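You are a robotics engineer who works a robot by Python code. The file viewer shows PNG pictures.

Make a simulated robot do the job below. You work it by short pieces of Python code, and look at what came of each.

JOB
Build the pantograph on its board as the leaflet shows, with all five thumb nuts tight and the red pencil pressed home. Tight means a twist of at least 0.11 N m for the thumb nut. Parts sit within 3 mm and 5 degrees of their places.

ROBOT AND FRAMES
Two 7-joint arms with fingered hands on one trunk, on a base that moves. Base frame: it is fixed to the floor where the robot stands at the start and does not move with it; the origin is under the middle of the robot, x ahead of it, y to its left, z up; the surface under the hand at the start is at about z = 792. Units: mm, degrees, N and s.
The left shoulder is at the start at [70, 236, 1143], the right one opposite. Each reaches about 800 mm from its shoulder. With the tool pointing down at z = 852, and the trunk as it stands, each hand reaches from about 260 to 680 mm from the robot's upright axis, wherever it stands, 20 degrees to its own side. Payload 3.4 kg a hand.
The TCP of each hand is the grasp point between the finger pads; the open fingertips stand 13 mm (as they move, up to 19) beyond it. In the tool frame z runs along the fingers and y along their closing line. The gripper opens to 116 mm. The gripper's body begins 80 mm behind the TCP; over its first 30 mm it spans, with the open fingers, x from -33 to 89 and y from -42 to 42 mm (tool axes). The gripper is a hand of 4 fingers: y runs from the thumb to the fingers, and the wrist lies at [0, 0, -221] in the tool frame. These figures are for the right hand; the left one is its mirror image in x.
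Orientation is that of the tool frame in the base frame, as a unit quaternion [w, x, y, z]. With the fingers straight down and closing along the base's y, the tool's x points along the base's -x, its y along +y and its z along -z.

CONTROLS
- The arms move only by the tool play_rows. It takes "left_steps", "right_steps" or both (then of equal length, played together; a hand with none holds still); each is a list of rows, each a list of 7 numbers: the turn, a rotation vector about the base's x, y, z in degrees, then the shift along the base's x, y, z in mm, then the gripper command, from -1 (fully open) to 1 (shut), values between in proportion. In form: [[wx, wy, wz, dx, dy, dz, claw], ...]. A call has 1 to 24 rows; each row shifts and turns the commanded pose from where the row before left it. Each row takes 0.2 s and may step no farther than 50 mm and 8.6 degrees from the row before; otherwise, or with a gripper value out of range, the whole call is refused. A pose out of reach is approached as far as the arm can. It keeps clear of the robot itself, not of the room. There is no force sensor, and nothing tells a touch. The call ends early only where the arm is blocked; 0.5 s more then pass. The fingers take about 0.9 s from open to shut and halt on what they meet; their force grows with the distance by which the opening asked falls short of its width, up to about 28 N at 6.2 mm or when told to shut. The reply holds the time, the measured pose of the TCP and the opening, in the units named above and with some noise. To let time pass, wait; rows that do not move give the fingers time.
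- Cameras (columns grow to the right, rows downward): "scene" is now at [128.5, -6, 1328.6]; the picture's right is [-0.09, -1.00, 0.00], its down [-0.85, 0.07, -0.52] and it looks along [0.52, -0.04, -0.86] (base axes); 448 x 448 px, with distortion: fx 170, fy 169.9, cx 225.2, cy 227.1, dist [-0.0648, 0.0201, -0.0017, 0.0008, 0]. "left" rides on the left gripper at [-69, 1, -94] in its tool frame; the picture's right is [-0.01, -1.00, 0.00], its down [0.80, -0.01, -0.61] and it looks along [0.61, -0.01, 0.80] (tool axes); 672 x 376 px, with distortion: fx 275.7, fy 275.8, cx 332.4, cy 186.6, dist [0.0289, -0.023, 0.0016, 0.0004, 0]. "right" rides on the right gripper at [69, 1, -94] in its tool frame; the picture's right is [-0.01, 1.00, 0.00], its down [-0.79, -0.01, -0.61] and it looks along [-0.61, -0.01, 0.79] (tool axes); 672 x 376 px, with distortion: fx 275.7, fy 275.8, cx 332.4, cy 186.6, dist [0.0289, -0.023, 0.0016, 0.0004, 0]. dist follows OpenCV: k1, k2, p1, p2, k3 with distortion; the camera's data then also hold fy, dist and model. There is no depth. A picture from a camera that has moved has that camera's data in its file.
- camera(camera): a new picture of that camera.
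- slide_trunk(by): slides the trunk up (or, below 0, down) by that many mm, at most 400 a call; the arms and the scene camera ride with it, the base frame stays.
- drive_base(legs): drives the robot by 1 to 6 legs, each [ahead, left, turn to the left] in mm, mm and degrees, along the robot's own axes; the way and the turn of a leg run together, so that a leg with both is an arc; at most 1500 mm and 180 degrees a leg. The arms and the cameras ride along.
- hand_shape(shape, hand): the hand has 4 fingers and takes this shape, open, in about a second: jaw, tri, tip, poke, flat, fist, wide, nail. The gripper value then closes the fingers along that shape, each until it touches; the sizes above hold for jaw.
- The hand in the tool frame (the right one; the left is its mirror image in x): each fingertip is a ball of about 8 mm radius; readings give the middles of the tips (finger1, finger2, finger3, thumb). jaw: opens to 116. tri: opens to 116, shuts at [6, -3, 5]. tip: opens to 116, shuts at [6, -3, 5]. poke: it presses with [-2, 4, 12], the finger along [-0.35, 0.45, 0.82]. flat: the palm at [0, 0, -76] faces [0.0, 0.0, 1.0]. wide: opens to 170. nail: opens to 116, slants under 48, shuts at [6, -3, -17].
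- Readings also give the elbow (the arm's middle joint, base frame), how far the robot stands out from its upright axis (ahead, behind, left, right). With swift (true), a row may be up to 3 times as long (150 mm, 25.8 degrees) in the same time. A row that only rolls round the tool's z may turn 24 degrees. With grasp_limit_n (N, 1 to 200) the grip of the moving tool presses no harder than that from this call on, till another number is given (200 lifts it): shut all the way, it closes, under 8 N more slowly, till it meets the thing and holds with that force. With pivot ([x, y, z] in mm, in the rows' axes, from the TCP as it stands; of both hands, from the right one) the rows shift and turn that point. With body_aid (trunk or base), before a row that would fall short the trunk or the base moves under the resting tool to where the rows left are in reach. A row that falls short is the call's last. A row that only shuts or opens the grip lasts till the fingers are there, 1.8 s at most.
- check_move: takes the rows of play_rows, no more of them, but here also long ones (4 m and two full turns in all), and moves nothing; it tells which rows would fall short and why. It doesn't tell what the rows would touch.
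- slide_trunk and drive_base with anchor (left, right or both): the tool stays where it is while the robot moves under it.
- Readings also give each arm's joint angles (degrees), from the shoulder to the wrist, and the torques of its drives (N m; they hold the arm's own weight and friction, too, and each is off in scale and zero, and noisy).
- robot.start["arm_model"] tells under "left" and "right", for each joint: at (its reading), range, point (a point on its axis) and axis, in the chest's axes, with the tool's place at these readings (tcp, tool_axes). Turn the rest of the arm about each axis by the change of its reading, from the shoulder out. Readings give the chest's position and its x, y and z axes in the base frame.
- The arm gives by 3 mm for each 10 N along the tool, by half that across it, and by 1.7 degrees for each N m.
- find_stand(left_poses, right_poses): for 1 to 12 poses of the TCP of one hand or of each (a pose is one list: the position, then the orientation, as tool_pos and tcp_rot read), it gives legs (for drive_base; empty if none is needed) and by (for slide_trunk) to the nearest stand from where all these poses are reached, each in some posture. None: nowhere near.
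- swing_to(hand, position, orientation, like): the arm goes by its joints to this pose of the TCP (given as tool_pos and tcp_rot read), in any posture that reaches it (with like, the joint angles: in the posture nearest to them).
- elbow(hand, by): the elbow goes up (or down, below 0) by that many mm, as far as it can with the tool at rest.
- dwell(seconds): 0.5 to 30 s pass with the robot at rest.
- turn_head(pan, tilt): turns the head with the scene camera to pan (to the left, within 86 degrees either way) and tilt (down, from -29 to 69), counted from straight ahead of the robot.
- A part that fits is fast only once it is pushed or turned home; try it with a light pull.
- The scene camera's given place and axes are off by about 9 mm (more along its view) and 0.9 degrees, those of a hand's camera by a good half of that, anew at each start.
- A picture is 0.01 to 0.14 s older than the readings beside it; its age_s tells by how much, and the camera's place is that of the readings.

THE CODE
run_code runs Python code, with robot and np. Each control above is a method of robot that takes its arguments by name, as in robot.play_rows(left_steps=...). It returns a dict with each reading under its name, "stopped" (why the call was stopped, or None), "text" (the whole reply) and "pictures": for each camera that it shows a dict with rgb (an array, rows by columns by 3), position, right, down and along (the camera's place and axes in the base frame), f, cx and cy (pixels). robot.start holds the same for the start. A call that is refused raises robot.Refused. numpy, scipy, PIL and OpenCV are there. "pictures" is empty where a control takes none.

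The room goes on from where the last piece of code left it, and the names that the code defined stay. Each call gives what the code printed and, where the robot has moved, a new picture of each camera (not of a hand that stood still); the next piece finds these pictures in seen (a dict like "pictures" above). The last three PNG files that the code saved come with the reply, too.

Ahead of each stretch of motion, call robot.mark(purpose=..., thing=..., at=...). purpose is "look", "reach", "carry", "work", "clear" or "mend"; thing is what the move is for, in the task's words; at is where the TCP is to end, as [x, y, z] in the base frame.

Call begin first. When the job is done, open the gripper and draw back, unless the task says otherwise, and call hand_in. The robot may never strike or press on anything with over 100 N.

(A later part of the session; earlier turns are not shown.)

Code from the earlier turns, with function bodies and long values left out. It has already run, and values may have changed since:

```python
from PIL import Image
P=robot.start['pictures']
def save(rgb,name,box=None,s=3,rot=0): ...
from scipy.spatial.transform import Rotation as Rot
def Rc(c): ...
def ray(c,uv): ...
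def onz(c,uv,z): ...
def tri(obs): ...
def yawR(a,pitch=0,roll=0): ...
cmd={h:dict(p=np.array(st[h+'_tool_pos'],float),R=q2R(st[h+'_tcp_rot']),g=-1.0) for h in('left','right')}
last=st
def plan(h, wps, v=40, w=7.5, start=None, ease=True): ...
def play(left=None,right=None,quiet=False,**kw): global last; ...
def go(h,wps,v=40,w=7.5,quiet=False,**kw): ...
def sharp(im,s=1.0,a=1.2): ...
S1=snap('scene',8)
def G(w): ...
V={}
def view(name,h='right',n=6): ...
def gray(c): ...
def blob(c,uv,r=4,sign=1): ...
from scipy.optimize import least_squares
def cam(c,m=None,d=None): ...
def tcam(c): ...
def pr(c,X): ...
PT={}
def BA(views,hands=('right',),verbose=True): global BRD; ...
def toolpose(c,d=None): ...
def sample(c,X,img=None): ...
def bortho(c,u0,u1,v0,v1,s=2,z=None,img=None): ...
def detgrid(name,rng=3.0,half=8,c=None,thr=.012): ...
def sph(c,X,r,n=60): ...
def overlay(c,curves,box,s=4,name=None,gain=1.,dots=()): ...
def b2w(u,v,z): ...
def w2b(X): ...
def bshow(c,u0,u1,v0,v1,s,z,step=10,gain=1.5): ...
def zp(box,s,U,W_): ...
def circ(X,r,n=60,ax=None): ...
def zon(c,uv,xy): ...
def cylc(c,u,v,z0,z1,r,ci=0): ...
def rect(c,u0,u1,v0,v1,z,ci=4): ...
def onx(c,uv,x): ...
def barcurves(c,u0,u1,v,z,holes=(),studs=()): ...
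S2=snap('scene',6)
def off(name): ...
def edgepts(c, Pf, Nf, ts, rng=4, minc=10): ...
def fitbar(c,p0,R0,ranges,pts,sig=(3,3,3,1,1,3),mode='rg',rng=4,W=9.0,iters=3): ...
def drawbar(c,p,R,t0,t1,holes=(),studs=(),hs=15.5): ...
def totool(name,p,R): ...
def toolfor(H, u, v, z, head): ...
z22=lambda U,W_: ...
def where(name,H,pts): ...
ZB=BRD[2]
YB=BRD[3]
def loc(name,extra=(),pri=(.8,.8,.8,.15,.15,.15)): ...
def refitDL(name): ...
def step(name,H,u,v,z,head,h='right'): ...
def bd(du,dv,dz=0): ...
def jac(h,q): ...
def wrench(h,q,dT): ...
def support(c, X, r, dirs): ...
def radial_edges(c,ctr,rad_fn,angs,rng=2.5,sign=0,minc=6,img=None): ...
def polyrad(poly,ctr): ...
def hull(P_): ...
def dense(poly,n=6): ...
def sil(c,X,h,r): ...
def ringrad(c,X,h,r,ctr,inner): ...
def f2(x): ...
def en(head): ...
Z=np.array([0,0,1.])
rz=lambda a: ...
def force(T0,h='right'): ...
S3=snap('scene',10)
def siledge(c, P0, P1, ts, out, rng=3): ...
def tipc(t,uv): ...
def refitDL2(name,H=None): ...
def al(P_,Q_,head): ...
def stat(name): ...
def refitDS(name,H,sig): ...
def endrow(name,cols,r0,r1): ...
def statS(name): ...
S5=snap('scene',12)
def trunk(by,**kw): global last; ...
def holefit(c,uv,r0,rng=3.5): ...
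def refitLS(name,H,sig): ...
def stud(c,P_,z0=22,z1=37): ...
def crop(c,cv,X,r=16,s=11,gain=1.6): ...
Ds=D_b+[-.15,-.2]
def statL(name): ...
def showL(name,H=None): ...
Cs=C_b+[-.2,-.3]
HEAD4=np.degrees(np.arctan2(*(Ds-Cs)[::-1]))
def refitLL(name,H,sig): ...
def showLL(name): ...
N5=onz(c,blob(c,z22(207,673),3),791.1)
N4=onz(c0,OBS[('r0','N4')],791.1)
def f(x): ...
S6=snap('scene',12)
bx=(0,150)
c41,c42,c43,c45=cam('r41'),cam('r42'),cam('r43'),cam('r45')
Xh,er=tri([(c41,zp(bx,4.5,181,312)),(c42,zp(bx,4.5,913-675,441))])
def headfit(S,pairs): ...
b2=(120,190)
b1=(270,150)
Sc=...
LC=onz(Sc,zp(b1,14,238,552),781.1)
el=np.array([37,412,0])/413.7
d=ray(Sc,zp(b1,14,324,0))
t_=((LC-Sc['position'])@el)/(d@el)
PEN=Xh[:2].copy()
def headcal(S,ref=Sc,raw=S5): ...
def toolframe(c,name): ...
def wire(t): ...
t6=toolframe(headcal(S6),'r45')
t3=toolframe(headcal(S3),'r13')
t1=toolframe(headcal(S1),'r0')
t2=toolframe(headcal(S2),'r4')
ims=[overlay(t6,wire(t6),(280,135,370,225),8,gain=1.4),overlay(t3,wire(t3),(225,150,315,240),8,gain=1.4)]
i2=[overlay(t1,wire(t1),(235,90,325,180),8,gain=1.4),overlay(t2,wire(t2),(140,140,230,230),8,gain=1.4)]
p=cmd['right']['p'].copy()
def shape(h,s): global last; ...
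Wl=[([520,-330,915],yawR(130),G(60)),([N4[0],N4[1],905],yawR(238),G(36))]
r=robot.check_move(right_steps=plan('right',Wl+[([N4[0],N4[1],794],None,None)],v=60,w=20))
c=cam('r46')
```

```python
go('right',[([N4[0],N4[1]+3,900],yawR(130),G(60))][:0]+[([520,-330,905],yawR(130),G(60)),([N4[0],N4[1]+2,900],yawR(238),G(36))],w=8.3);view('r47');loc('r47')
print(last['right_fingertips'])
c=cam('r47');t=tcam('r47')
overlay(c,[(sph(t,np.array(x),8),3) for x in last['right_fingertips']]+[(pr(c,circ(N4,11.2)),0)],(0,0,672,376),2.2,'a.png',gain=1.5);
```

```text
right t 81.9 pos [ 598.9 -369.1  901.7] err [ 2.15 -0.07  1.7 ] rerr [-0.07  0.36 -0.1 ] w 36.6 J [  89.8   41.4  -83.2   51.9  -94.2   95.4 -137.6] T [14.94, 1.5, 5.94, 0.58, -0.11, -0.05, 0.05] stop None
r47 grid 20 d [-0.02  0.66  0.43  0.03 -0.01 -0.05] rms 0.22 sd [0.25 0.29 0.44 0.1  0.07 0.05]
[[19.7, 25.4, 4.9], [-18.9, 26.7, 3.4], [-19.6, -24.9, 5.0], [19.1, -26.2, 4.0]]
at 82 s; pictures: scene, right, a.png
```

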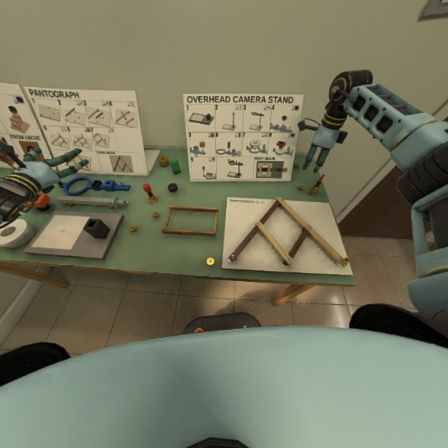

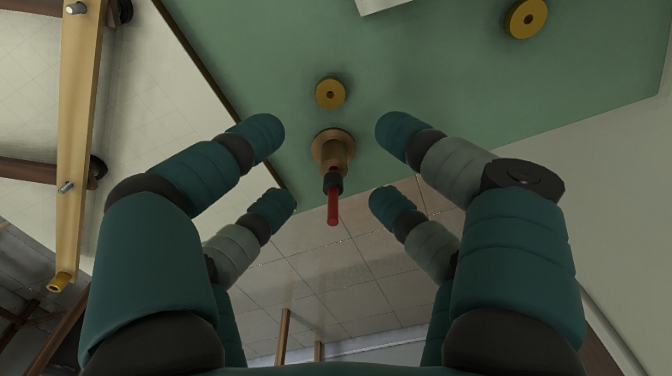

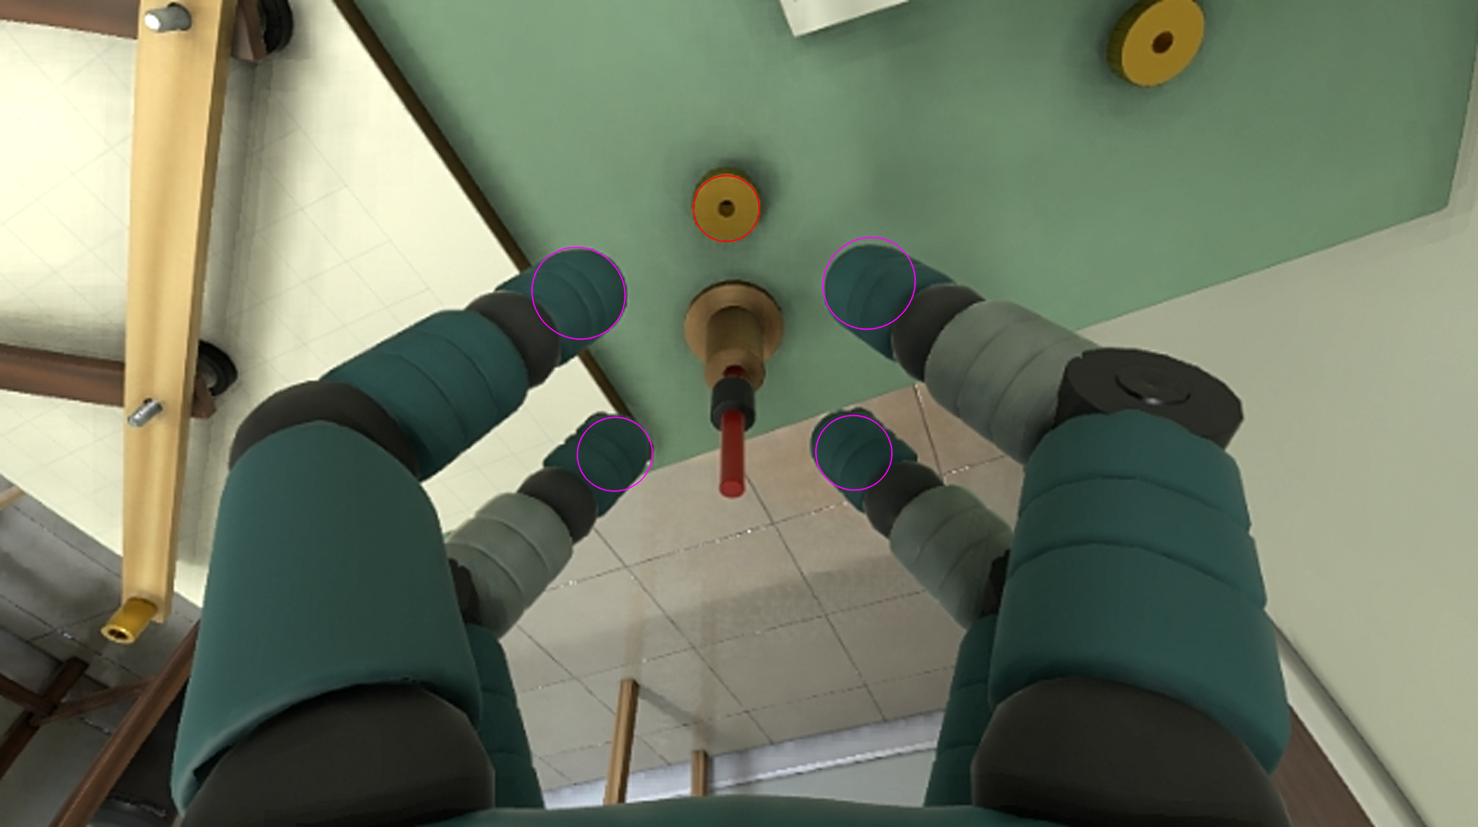

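```python
c=cam('r47');N4=onz(c,blob(c,z22(726,208),5),791.1);N5b=onz(c,blob(c,z22(1162,42),7),791.1);print(N4,N5,N5b,'corner',onz(c,z22(797,37),781.1))
print('pencil top',zon(c,z22(732,487),PEN),'table edge',onz(c,z22(1447,207),781.1),onz(c,z22(1477,30),781.1),onz(c,z22(1090,328),781.1))
N5=N5b
ZT=781.1
def pinchpose(X,yaw,px,z):
    R=yawR(yaw);p=np.r_[X[:2],z]-R.apply([px,0,0]);return p,R
pg,Rg=pinchpose(N4,224,-19,793.4);print(pg)
o,oR=off('r47')
robot.mark(purpose='reach',thing='thumb nut',at=pg.tolist())
go('right',[(pg+o+[0,0,70],oR*Rg,G(31)),(pg+o+[0,0,22],None,None)],v=26);view('r48')
c=cam('r48');loc('r48',[(N4,blob(c,pr(c,N4)[0],6))]);c=cam('r48');t=tcam('r48');tp,tR=toolpose(V['r48']);print(tR.inv().apply(N4-tp),last['right_fingertips'])
overlay(c,[(pr(c,circ(N4,11.2)),0)],(0,0,672,376),2.2,'a.png',gain=1.5);
```

```text
[ 596.97 -370.71  791.1 ] [ 730.1  -399.38  791.1 ] [ 730.26 -399.48  791.1 ] corner [ 641.62 -341.89  781.1 ]
pencil top [ 570.03 -415.3   872.54] table edge [ 814.73 -514.05  781.1 ] [ 824.47 -452.05  781.1 ] [ 691.83 -494.75  781.1 ]
[ 610.64 -357.51  793.4 ]
right t 83.3 pos [ 613.  -359.5  813.6] err [ 4.46 -1.81  0.51] rerr [-0.29 -0.03 -0.07] w 29.9 J [  81.1   36.7  -84.2   45.4  -95.6   84.8 -125.6] T [14.48, 2.4, 5.76, 0.32, -0.04, -0.09, 0.12] stop None
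r48 grid 1 d [-0.45  0.76 -0.11  0.01  0.   -0.01] rms 0.03 sd [0.39 0.37 0.67 0.15 0.15 0.15]
[-18.91  -2.07  21.89] [[19.2, 22.7, 3.5], [-19.2, 22.9, 4.4], [-18.2, -24.0, 4.8], [18.8, -23.1, 5.2]]
at 83 s; pictures: scene, right, a.png
```

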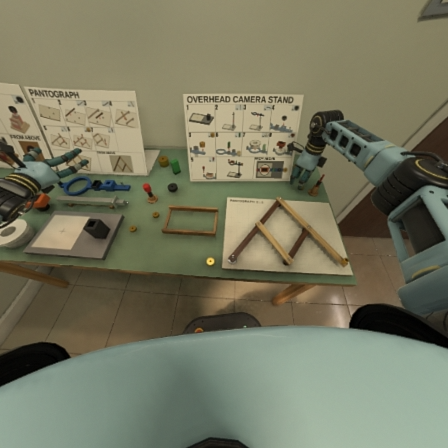

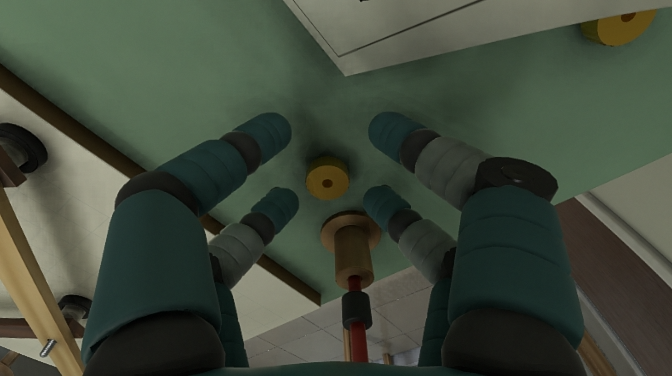

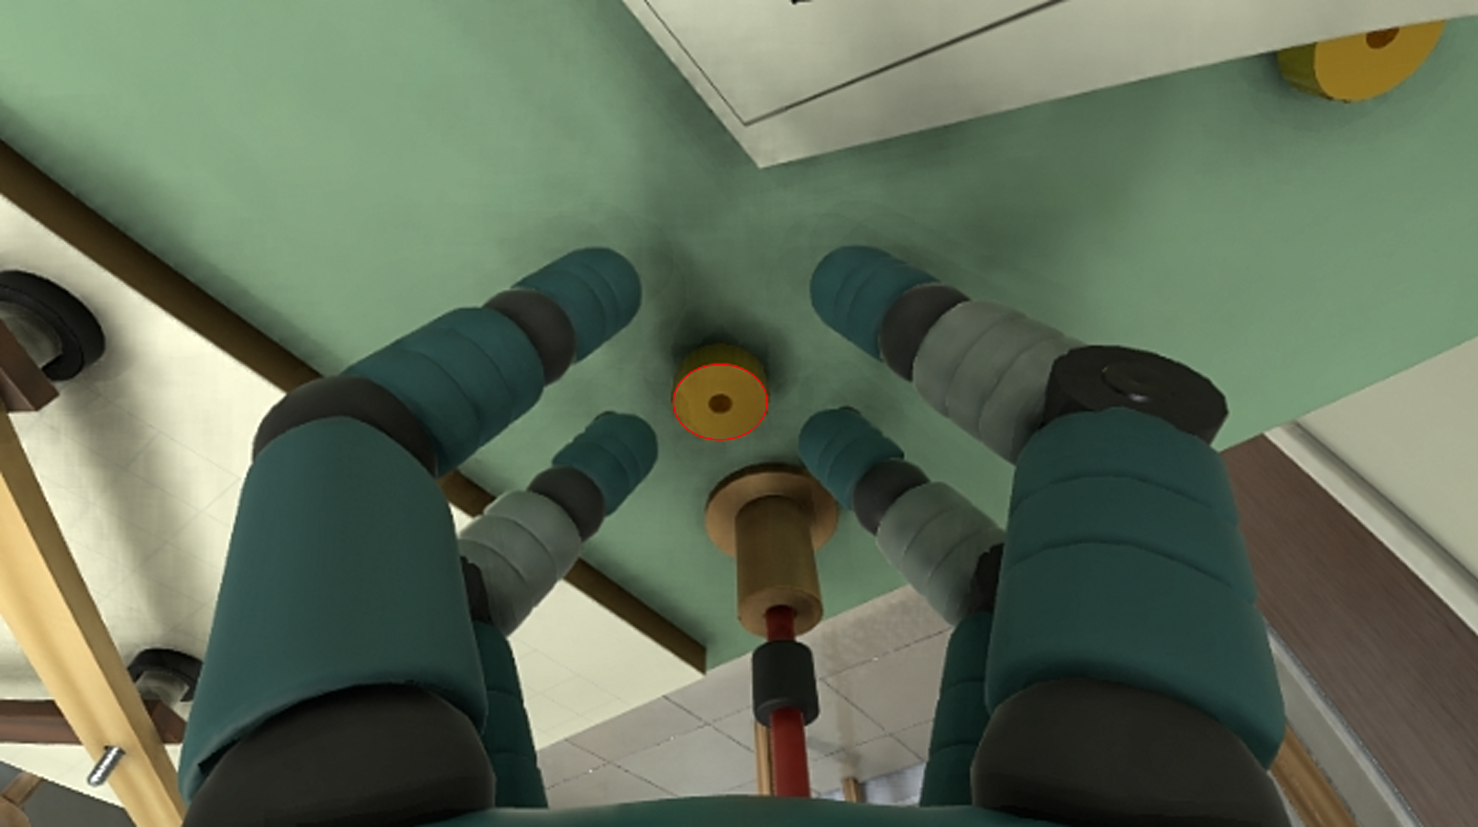

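```python
T0=np.array(last['right_joint torques']);p=cmd['right']['p'].copy();sh=tR.apply([0,-1.8,0])
go('right',[(p+sh-12*Z,None,None,12),(p+sh-20*Z,None,None,4)]);force(T0);view('r49')
def nutfit(name,X0,zs=None,r=11.15,top_only=False,h=10.,rng=3.5,show=None):
    # X0: guess of the top face's middle in the tool frame; fits hole + outline
    t=tcam(name);c=V[name];im=c['rgb'].astype('f4');hole=blob(c,pr(t,X0)[0],8 if X0[0]>0 else 7)
    return hole
t=tcam('r49');hole=nutfit('r49',np.array([-19,0,2.3]));c=cam('r49');tp,tR=toolpose(V['r49']);print(tp,onz(t,hole,tp[2]-791.1),last['right_fingertips'])
overlay(c,[],(250,100,420,260),6,'a.png',gain=2);
```

```text
right t 84.5 pos [ 609.7 -356.8  793.9] err [ 2.41 -0.4   0.82] rerr [-0.25 -0.13 -0.07] w 29.9 J [  79.2   36.3  -84.5   45.4  -95.8   82.7 -125.2] T [14.43, 2.28, 5.82, 0.46, 0.08, 0.0, 0.07] stop None
F along,lat,z -0.4 0.4 -0.2 M [-0.06  0.01 -0.05]
[ 609.58 -356.51  793.53] [-19.32   1.83   2.43] [[19.2, 22.7, 3.5], [-19.2, 22.9, 4.4], [-18.2, -24.0, 4.8], [18.8, -23.1, 5.2]]
at 85 s; pictures: scene, right, a.png
```

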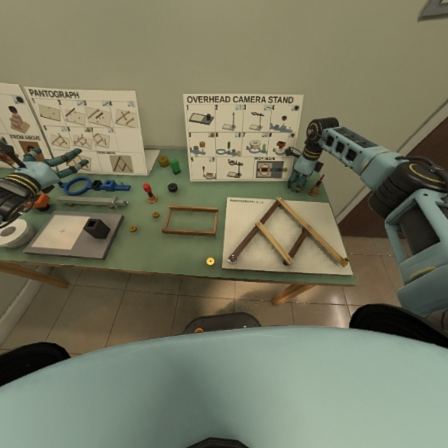

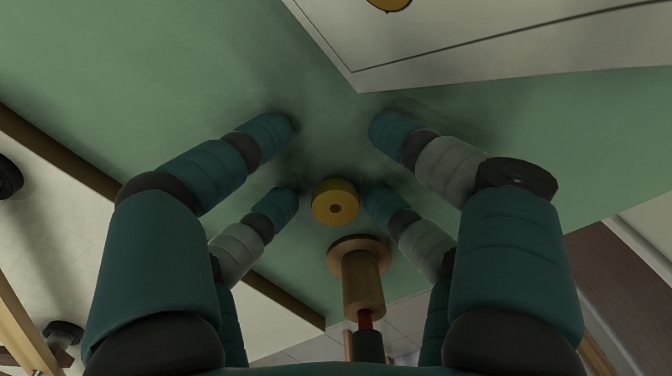

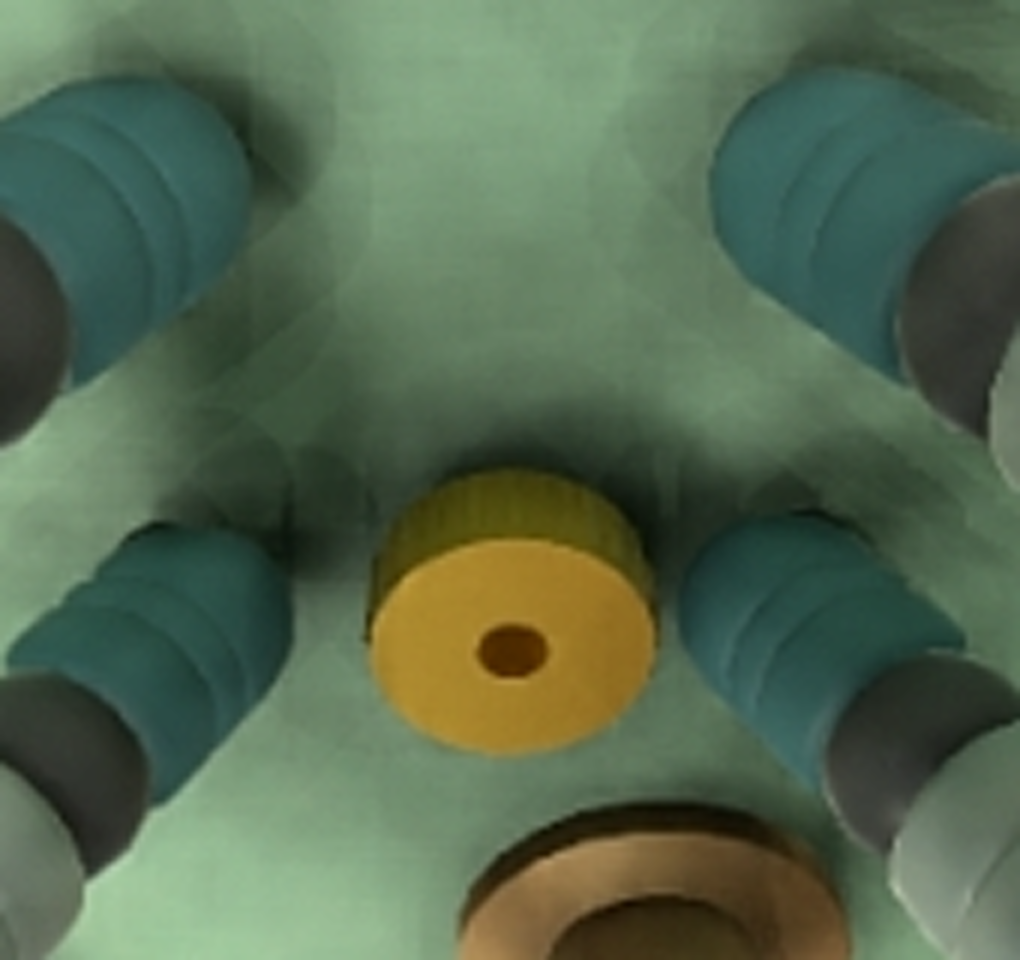

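```python
p=cmd['right']['p'].copy()
go('right',[(p+tR.apply([0,.8,0])-.5*Z,None,None),(None,None,1.0)],grasp_limit_n=10);force(T0);view('r50');print(last['right_fingertips'])
robot.mark(purpose='carry',thing='thumb nut',at=b2w(*Cs,835).tolist())
go('right',[(cmd['right']['p']+16*Z,None,None)],v=8);view('r51');print(last['right_fingertips'])
Image.fromarray(np.hstack([overlay(V[k],[],(265,100,400,260),5.5,gain=2) for k in('r50','r51')])).save('a.png')
```

```text
right t 85.9 pos [ 610.1 -356.6  794. ] err [2.25 0.37 1.41] rerr [-0.04 -0.05 -0.07] w 4.7 J [  79.2   36.   -84.5   44.7  -95.8   82.8 -125.6] T [13.47, 1.94, 4.34, 0.04, -0.02, 0.11, 0.09] stop None
F along,lat,z 3.1 -1.7 2.9 M [ 0.   -0.97 -0.03]
[[18.7, 10.1, 4.6], [-19.3, 17.6, 4.6], [-19.1, -18.6, 5.0], [18.9, -6.5, 5.0]]
right t 86.8 pos [ 610.6 -357.8  808.8] err [ 2.75 -0.83  0.21] rerr [-0.1  -0.2   0.08] w 3.5 J [  80.6   37.1  -84.3   46.6  -95.7   84.3 -124.9] T [15.74, 2.38, 6.09, 0.03, 0.09, 0.06, -0.03] stop None
[[18.6, 7.1, 3.9], [-18.8, 15.7, 4.2], [-19.4, -17.2, 4.5], [19.3, -3.9, 3.7]]
at 87 s; pictures: scene, right, a.png
```

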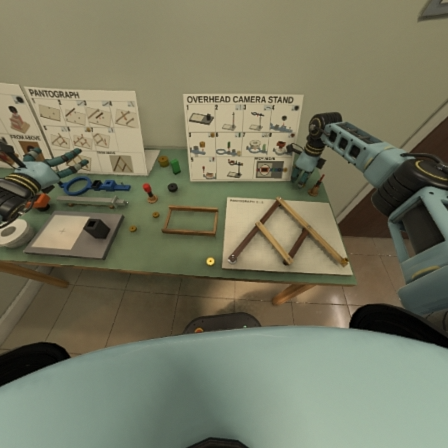

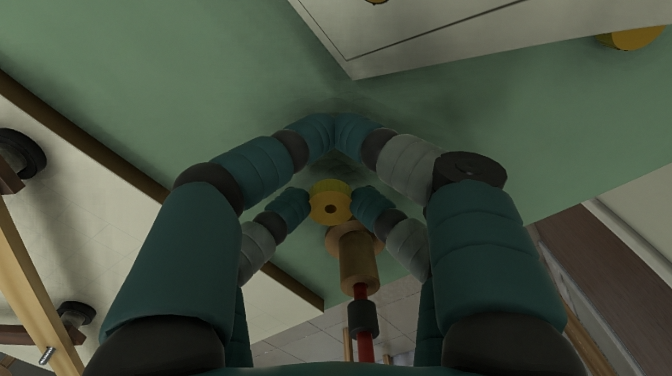

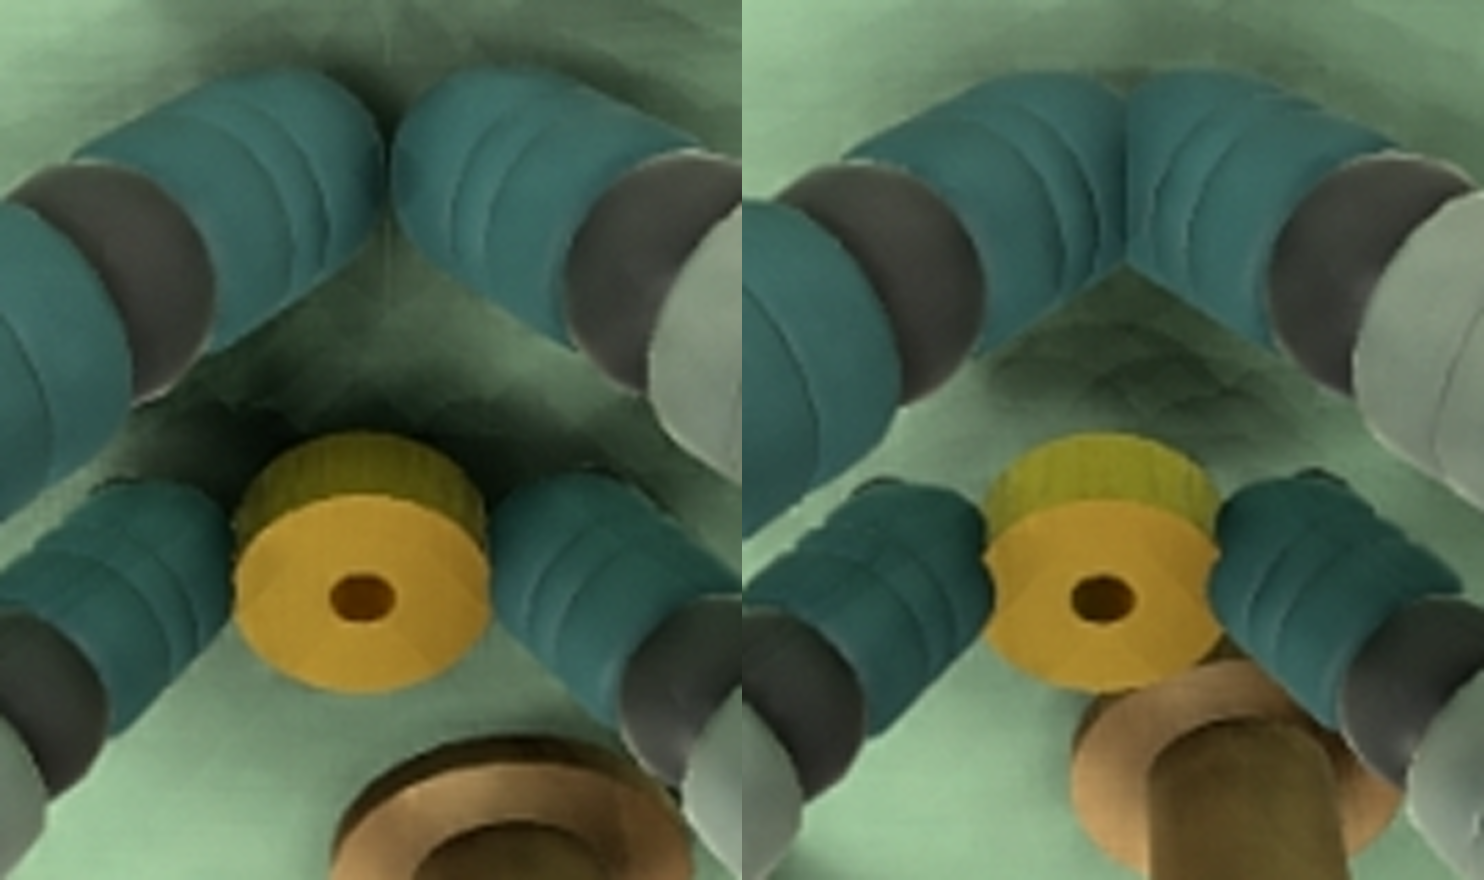

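```python
def nutcurves(t,X,R,r=11.2,h=10.,rh=2.5):
    T=lambda Y:pr(t,X+R.apply(Y))
    return T(circ([0,0,0],r,120)),T(circ([0,0,-h],r,120)),T(circ([0,0,0],rh,60))
FLIP=Rot.from_euler('x',180,degrees=True)
def nutfit(name,X0,sigz=.4,t=None,R0=None,r=11.2,h=10.,sigt=4,verbose=True,spread=50):
    t=t or tcam(name);R0=FLIP if R0 is None else R0;im=V[name]['rgb'].astype('f4');X0=np.array(X0,float)
    hole=blob(t,pr(t,X0)[0],int(2.5*275/np.linalg.norm(X0-t['position'])+3))
    d=ray(t,hole);X0=t['position']+d*(X0[2]-t['position'][2])/d[2]
    pose=lambda x:(X0+x[:3],R0*Rot.from_rotvec([x[3],x[4],0],degrees=True));x=np.zeros(5)
    yel=(im[...,0]-im[...,2])/(im.sum(2)+15)*600;red=(im[...,0]-im[...,1])/(im.sum(2)+15)*1500
    for it in range(2):
        top,bot,hl=nutcurves(t,*pose(x),r,h);dv=pr(t,pose(x)[0]+pose(x)[1].apply([0,0,-h]))[0]-hole;a0=np.arctan2(dv[1],dv[0]);sp=np.radians(np.linspace(-spread,spread,17))
        wrap=lambda a:(a+np.pi)%(2*np.pi)-np.pi
        e1=radial_edges(t,hole,polyrad(top,hole),wrap(a0+np.pi+sp),2.5,0,3,img=im)
        e2=radial_edges(t,hole,polyrad(dense(hull(np.vstack([top,bot]))),hole),wrap(a0+sp*.8),2.5,0,3,img=im)
        e3=radial_edges(t,hole,polyrad(top,hole),wrap(a0+sp),2.2,0,1.5,img=im)
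        def f(x):
            top,bot,hl=nutcurves(t,*pose(x),r,h);res=[[x[2]/sigz,x[3]/2,x[4]/sigt],(pr(t,pose(x)[0])[0]-hole)/.15]
            for e_,poly in((e1,top),(e2,dense(hull(np.vstack([top,bot])))),(e3,top)):
                if len(e_): d=e_-hole;res.append((polyrad(poly,hole)(np.arctan2(d[:,1],d[:,0]))-np.hypot(*d.T))/.6)
            return np.concatenate(res)
        s=least_squares(f,x+1e-3,diff_step=None,x_scale=1,loss='soft_l1',method='trf',jac='3-point') if 0 else least_squares(f,x,jac=lambda x:np.stack([(f(x+d_)-f(x-d_))/.1 for d_ in np.eye(5)*.05],1),loss='soft_l1');x=s.x
    if verbose: print(name,'nut',pose(x)[0],'tilt',x[3:],'n',len(e1),len(e2),len(e3),'rms',(s.fun[5:]*.6).std().round(2),'mean',(s.fun[5:]*.6).mean().round(2))
    return pose(x)
ims=[]
for k in('r49','r50','r51'):
    HN=nutfit(k,[-19.3,.5,2.4]);ims.append(overlay(V[k],list(nutcurves(tcam(k),*HN)),(300,170,365,235),8,gain=2))
Image.fromarray(np.hstack(ims)).save('a.png')
```

```text
r49 nut [-21.73   1.87   5.08] tilt [0.07 2.5 ] n 17 17 17 rms 0.29 mean 0.09
r50 nut [-21.46  -0.34   4.67] tilt [0.17 2.21] n 17 17 17 rms 0.21 mean 0.08
r51 nut [-21.76  -0.51   4.81] tilt [-0.08  0.55] n 17 17 17 rms 0.22 mean 0.07
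at 87 s; pictures: a.png
```

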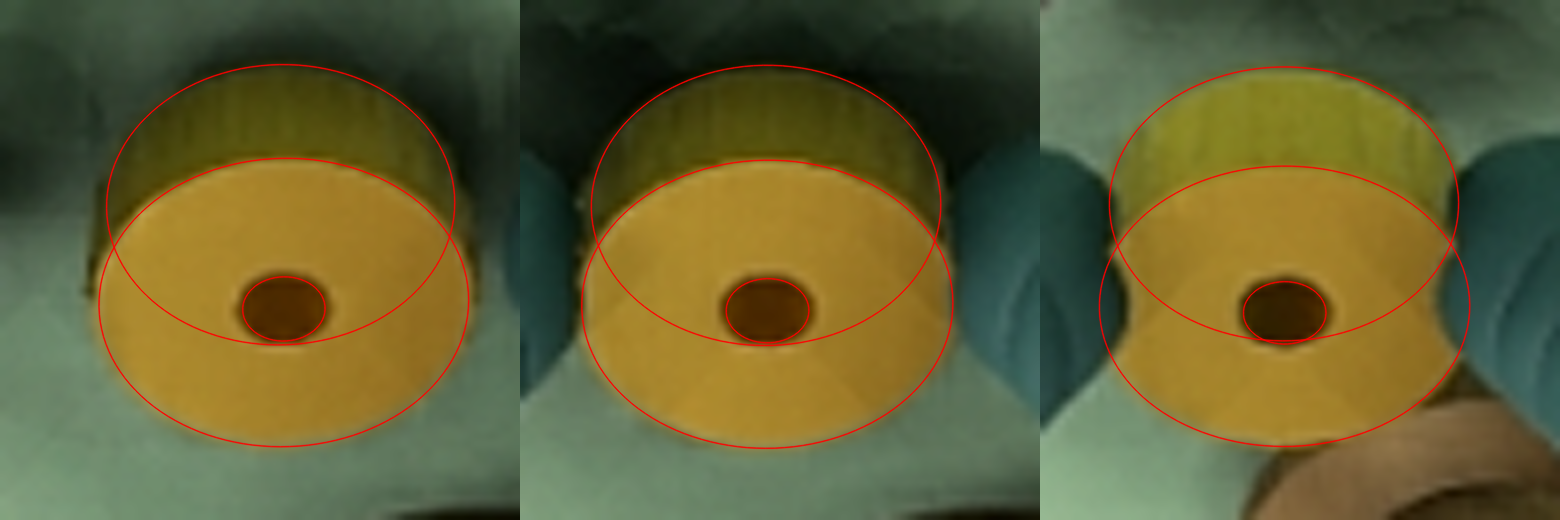

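```python
best=[]
for r_ in(10.9,11.0,11.1):
    for h_ in(8.5,9,9.5):
        o_=[nutfit('r49',[-19.3,1.8,2.43],sigz=30,r=r_,h=h_,verbose=False),nutfit('r48',[-18.9,-2.07,21.9],sigz=30,r=r_,h=h_,verbose=False)]
        print(r_,h_,[(round(p_[2],2),(FLIP.inv()*R_).as_rotvec(degrees=True)[1].round(1)) for p_,R_ in o_])
print(tri([(cam(k),blob(V[k],pr(cam(k),N4)[0],r_)) for k,r_ in(('r0',3),('r47',5),('r48',6))]))
```

```text
10.9 8.5 [(np.float64(-0.41), np.float64(0.1)), (np.float64(17.65), np.float64(-0.2))]
10.9 9 [(np.float64(1.04), np.float64(1.2)), (np.float64(19.0), np.float64(0.9))]
10.9 9.5 [(np.float64(2.43), np.float64(2.4)), (np.float64(20.22), np.float64(2.0))]
11.0 8.5 [(np.float64(0.24), np.float64(-0.1)), (np.float64(18.46), np.float64(-0.3))]
11.0 9 [(np.float64(1.72), np.float64(1.1)), (np.float64(19.82), np.float64(0.8))]
11.0 9.5 [(np.float64(3.07), np.float64(2.2)), (np.float64(21.07), np.float64(1.8))]
11.1 8.5 [(np.float64(0.85), np.float64(-0.3)), (np.float64(19.29), np.float64(-0.5))]
11.1 9 [(np.float64(2.34), np.float64(0.9)), (np.float64(20.66), np.float64(0.6))]
11.1 9.5 [(np.float64(3.71), np.float64(2.0)), (np.float64(21.89), np.float64(1.6))]
(array([ 596.87, -370.9 ,  790.92]), [array([ 0.2, -0. ]), array([0. , 0.2]), array([0.1, 0.1])])
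at 87 s; pictures: none, as the robot has not moved
```

```python
NR=dict(r=11.25,h=8.75)
HN=nutfit('r51',[-19.3,0,2.5],sigz=.3,**NR)
def nutpose(H,P_,ztop,yaw):
    R=yawR(yaw);return b2w(*P_,ztop)-R.apply(H[0]),R
pT,RT=nutpose(HN,Cs,ZB+38+9+4,268);print(pT)
r=robot.check_move(right_steps=plan('right',[(pT+[0,0,10],RT,None),(pT-15*Z,None,None)],v=60,w=20));print(r['text'])
robot.mark(purpose='carry',thing='thumb nut',at=(pT-10*Z).tolist())
p=cmd['right']['p'].copy()
go('right',[(p+[-4,12,42],yawR(228),None,25),(pT+[12,-30,14],yawR(258),None,35)]);view('r52');loc('r52');print(last['text'].split('\n')[-8:])
c=cam('r52');overlay(c,stud(c,Cs,28,38),(0,0,672,376),2.2,'a.png',gain=1.5);Image.fromarray(crop(c,stud(c,Cs,28,38),b2w(*Cs,ZB+33),18,14)).save('b.png')
```

```text
r51 nut [-19.57  -0.49   2.4 ] tilt [-0.05 -1.75] n 17 17 17 rms 0.19 mean -0.03
[ 516.38 -230.59  844.48]
every row is in reach
right fingertips at the last pose, as now bent (base frame): [[526.0, -212.0, 826.0], [533.0, -250.0, 826.0], [501.0, -249.0, 826.0], [515.0, -211.0, 826.0]]
right t 88.6 pos [ 532.4 -261.5  859.1] err [ 4.02 -0.91  0.62] rerr [-0.16  0.02 -0.18] w 3.5 J [  83.5   48.9  -83.5   86.8  -94.6   91.3 -130.3] T [12.77, 1.75, 8.6, 0.75, 0.08, -0.03, 0.07] stop None
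r52 grid 30 d [-0.65  0.73  0.47  0.01 -0.06  0.06] rms 0.21 sd [0.16 0.16 0.26 0.07 0.06 0.04]
['right_elbow: [270.6, -425.3, 1076.6]', "right joints allow a turn about the tool's z of: [300.0, -40.0]", 'trunk travel left (down, up): [-603.0, 337.0]', 'robot x, y, heading: [1.1, -0.6, 0.2]', 'stands out: [673.0, 263.0, 568.0, 490.0]', 'chest position: [3.7, 0.2, 1096.5]', 'chest axes: [[1.0, -0.0001, -0.0029], [0.0001, 1.0, -0.0007], [0.0029, 0.0007, 1.0]]', 'head pan, tilt: [-4.9, 58.7]']
at 89 s; pictures: scene, right, a.png, b.png
```

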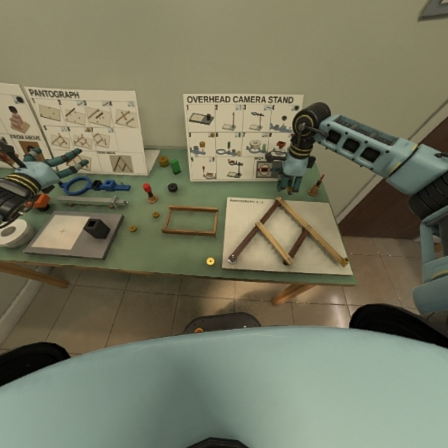

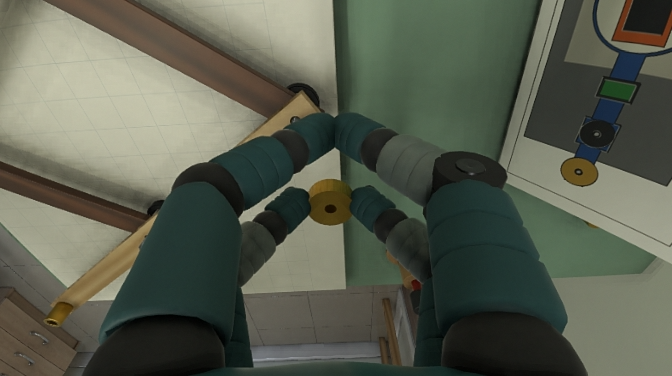

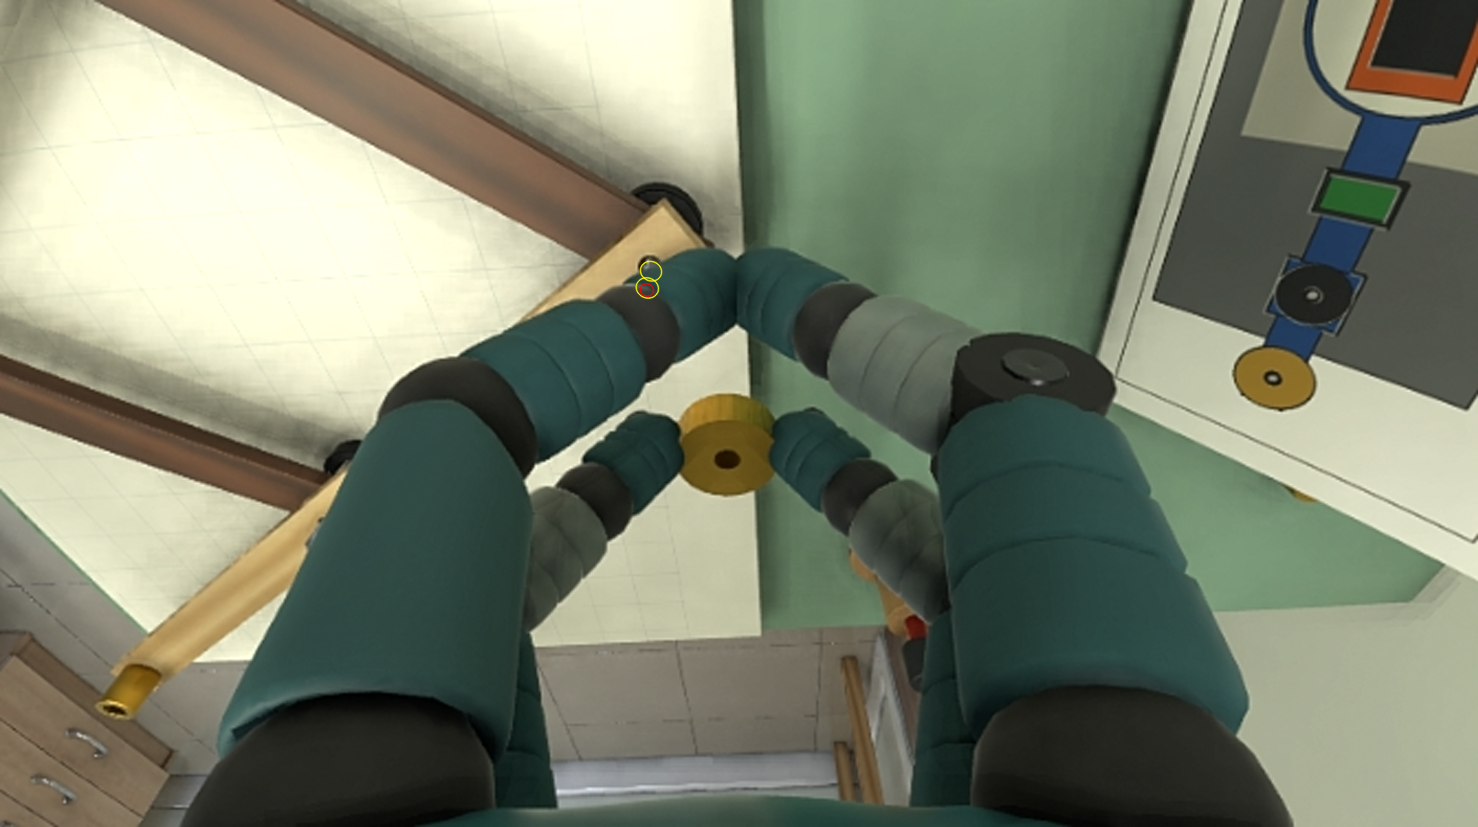

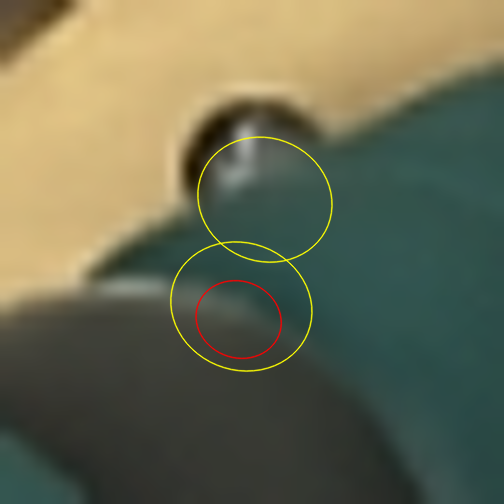

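```python
HN=nutfit('r52',HN[0],sigz=.3,**NR)
YS=285
pT,RT=nutpose(HN,Cs,ZB+38+9+3,YS);o,oR=off('r52')
go('right',[(pT+o+[0,-3,6],oR*RT,None,20),(pT+o,None,None,4)]);view('r53');loc('r53');T0=np.array(last['right_joint torques'])
def nutstat(name,P_,H=None,sigz=.3):
    H=H or nutfit(name,HN[0],sigz=sigz,**NR);w=where(name,H,[[0,0,0],[0,0,-9]]);print('top',w[0]-np.r_[P_,ZB],'bottom',w[1]-np.r_[P_,ZB]);return w
nutstat('r53',Cs)
Image.fromarray(np.hstack([crop(cam(k),stud(cam(k),P_,28,38),b2w(*P_,ZB+33),16,11.5) for k,P_ in(('r46',Cs),('r47',Cs),('r47',Ds),('r48',Ds))])).save('b.png')
```

```text
r52 nut [-19.53  -0.47   2.41] tilt [-0.13 -2.  ] n 17 17 17 rms 0.27 mean -0.02
right t 90.2 pos [ 509.2 -233.   842.4] err [ 1.59 -1.81  0.08] rerr [-0.28  0.04 -0.15] w 3.5 J [  82.2   48.8  -85.5   93.1  -95.3   88.9 -150.8] T [12.26, 1.06, 7.77, -0.03, 0.1, 0.05, 0.12] stop None
r53 grid 18 d [ 0.62  1.52  0.61  0.06 -0.05 -0.09] rms 0.27 sd [0.15 0.16 0.32 0.08 0.12 0.05]
r53 nut [-19.49  -0.5    2.23] tilt [-0.39 -2.62] n 17 17 17 rms 0.28 mean -0.07
top [-0.43 -0.15 49.88] bottom [-0.56  0.25 40.89]
at 90 s; pictures: scene, right, b.png
```

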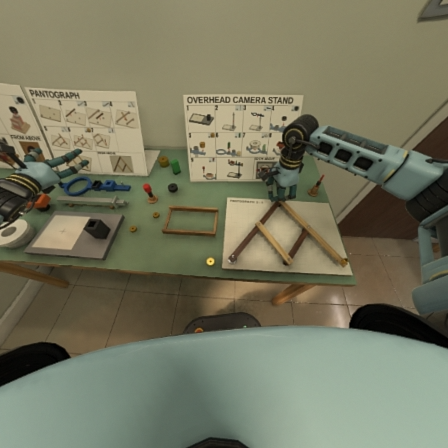

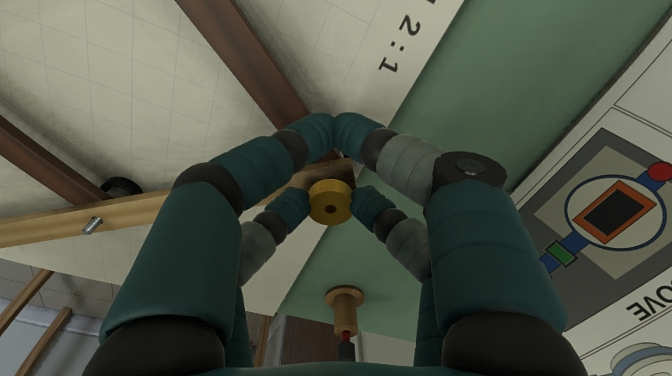

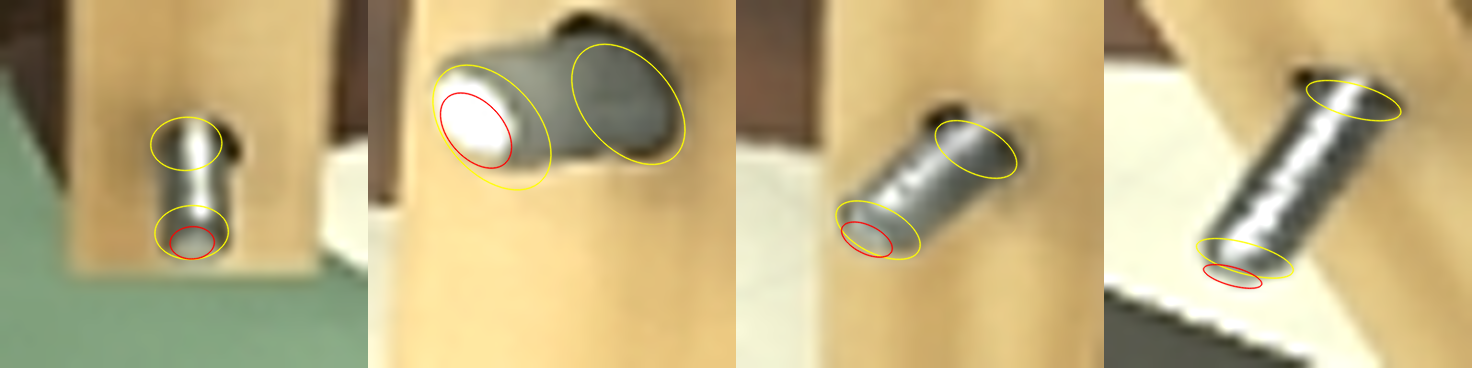

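```python
Cs=Cs+[.15,.35]
p=cmd['right']['p'].copy()
go('right',[(p+bd(.7,.1,-2),None,None),(p+bd(.7,.1,-6.5),None,None)],v=2);view('r54');loc('r54');force(T0);nutstat('r54',Cs,sigz=.6)
Image.fromarray(np.hstack([overlay(V[k],[],(280,150,385,245),7,gain=2) for k in('r53','r54')])).save('a.png')
```

```text
right t 91.5 pos [ 511.5 -229.8  836.8] err [3.18 1.41 0.98] rerr [-0.21  0.13 -0.24] w 3.5 J [  81.7   48.5  -85.7   92.7  -95.7   88.2 -150.9] T [12.47, 2.28, 8.25, 0.79, -0.04, -0.04, 0.13] stop None
r54 grid 19 d [-0.19  0.2   0.23  0.07 -0.06  0.03] rms 0.26 sd [0.16 0.16 0.35 0.08 0.11 0.05]
F along,lat,z -7.5 0.6 -1.2 M [-0.55  1.71  0.01]
r54 nut [-19.34  -0.47   2.23] tilt [-0.35 -0.67] n 17 17 17 rms 0.19 mean -0.01
top [ 0.18  0.72 43.96] bottom [ 0.17  0.84 34.96]
at 92 s; pictures: scene, right, a.png
```

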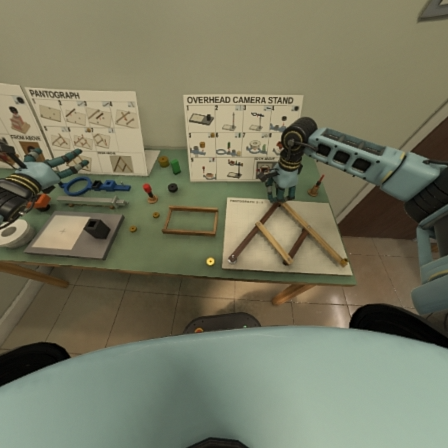

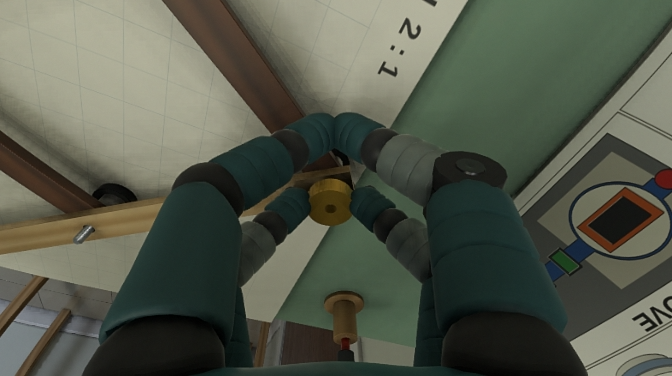

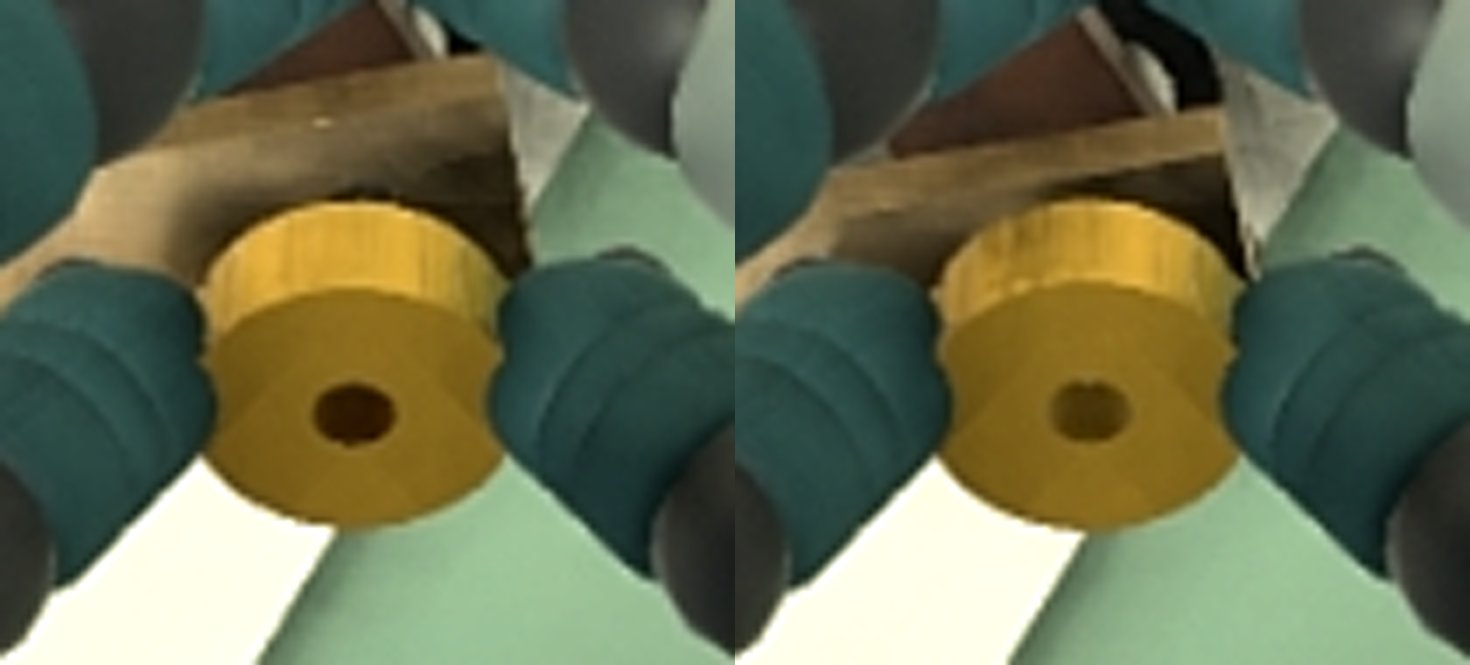

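```python
p=cmd['right']['p'].copy()
go('right',[(p+bd(0,-.5,-4),None,None)],v=2);view('r55');loc('r55');force(T0);nutstat('r55',Cs,sigz=.6)
Image.fromarray(np.hstack([overlay(V[k],[],(280,150,385,245),7,gain=2) for k in('r54','r55')])).save('a.png')
```

```text
right t 92.4 pos [ 510.9 -231.2  836.3] err [2.66 0.51 4.48] rerr [-0.26 -0.12 -0.24] w 3.3 J [  81.5   48.6  -85.8   92.8  -95.9   88.  -150.9] T [10.07, 0.82, 6.2, 0.35, 0.18, -0.03, 0.08] stop None
r55 grid 20 d [-0.2   0.9  -0.52  0.05 -0.07  0.02] rms 0.28 sd [0.13 0.14 0.3  0.07 0.11 0.05]
F along,lat,z -1.4 1.2 4.8 M [-0.02  0.41 -0.04]
r55 nut [-19.48  -0.51   1.22] tilt [-0.47 -0.87] n 17 17 17 rms 0.28 mean -0.06
top [-0.15  0.17 43.49] bottom [-0.12  0.32 34.49]
at 92 s; pictures: scene, a.png
```

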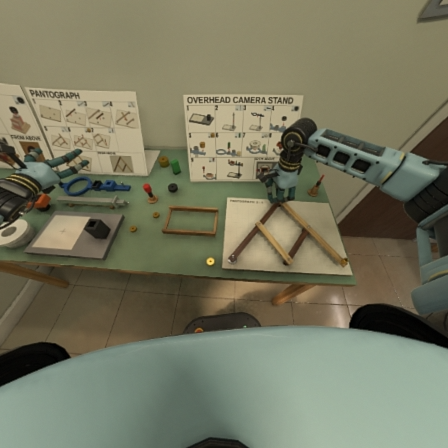

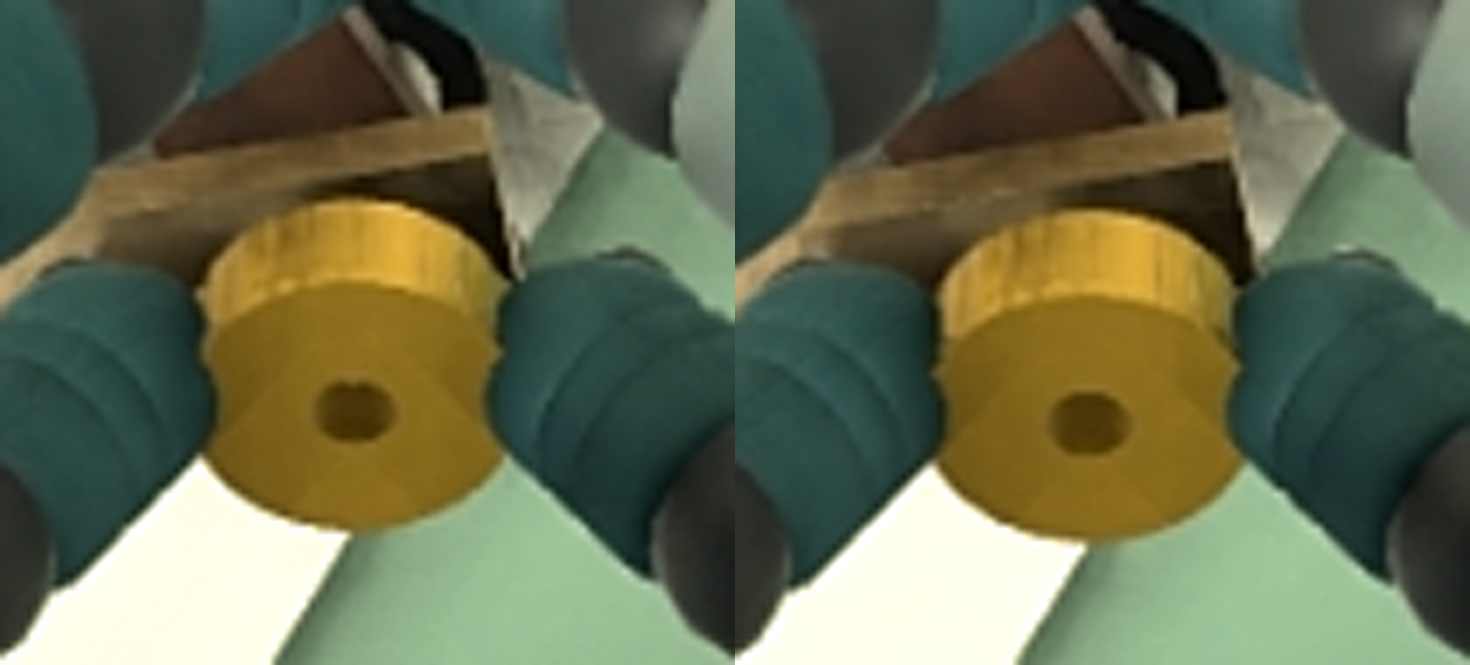

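```python
def orbit(h,piv,deg,dz=0,step=8.5,g=None,shift=(0,0,0)):
    # rows that turn the tool about the upright through the tool point piv (deg<0: clockwise from above)
    n_=int(np.ceil(abs(deg)/step-1e-6));p=cmd[h]['p'].copy();R=cmd[h]['R'];r0=R.apply(piv);r0[2]=0;rows=[];g0=cmd[h]['g'];sh=np.array(shift,float)+[0,0,dz]
    for i in range(n_):
        d=rz(deg*i/n_).apply(r0)-rz(deg*(i+1)/n_).apply(r0)+sh/n_
        rows.append([0,0,deg/n_,*map(float,d),float(g0 if g is None else g)])
    return rows
robot.mark(purpose='work',thing='thumb nut',at=cmd['right']['p'].tolist())
PV=np.array([-19.4,-.5,0])
play(right=orbit('right',PV,-136,dz=0));view('r56');loc('r56');force(T0);nutstat('r56',Cs,sigz=.8)
overlay(V['r56'],[],(280,150,385,245),7,'a.png',gain=2);
```

```text
right t 96.1 pos [ 531.9 -260.4  835. ] err [2.7  0.56 3.18] rerr [ 0.15  0.26 -0.06] w 3.1 J [ 80.6  48.7 -83.3  86.1 -96.2  89.1 -21.9] T [10.73, 2.38, 6.67, 0.11, -0.14, 0.21, 0.11] stop None
r56 grid 41 d [ 0.43  0.24 -0.51 -0.01 -0.05  0.12] rms 0.19 sd [0.11 0.16 0.18 0.05 0.06 0.05]
F along,lat,z -5.6 -0.0 2.8 M [-0.25  1.13 -0.01]
r56 nut [-19.01  -0.32   0.1 ] tilt [ 0.81 -0.61] n 17 17 17 rms 0.16 mean -0.04
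top [ 0.12 -0.49 43.22] bottom [ 0.26 -0.4  34.22]
at 96 s; pictures: scene, right, a.png
```

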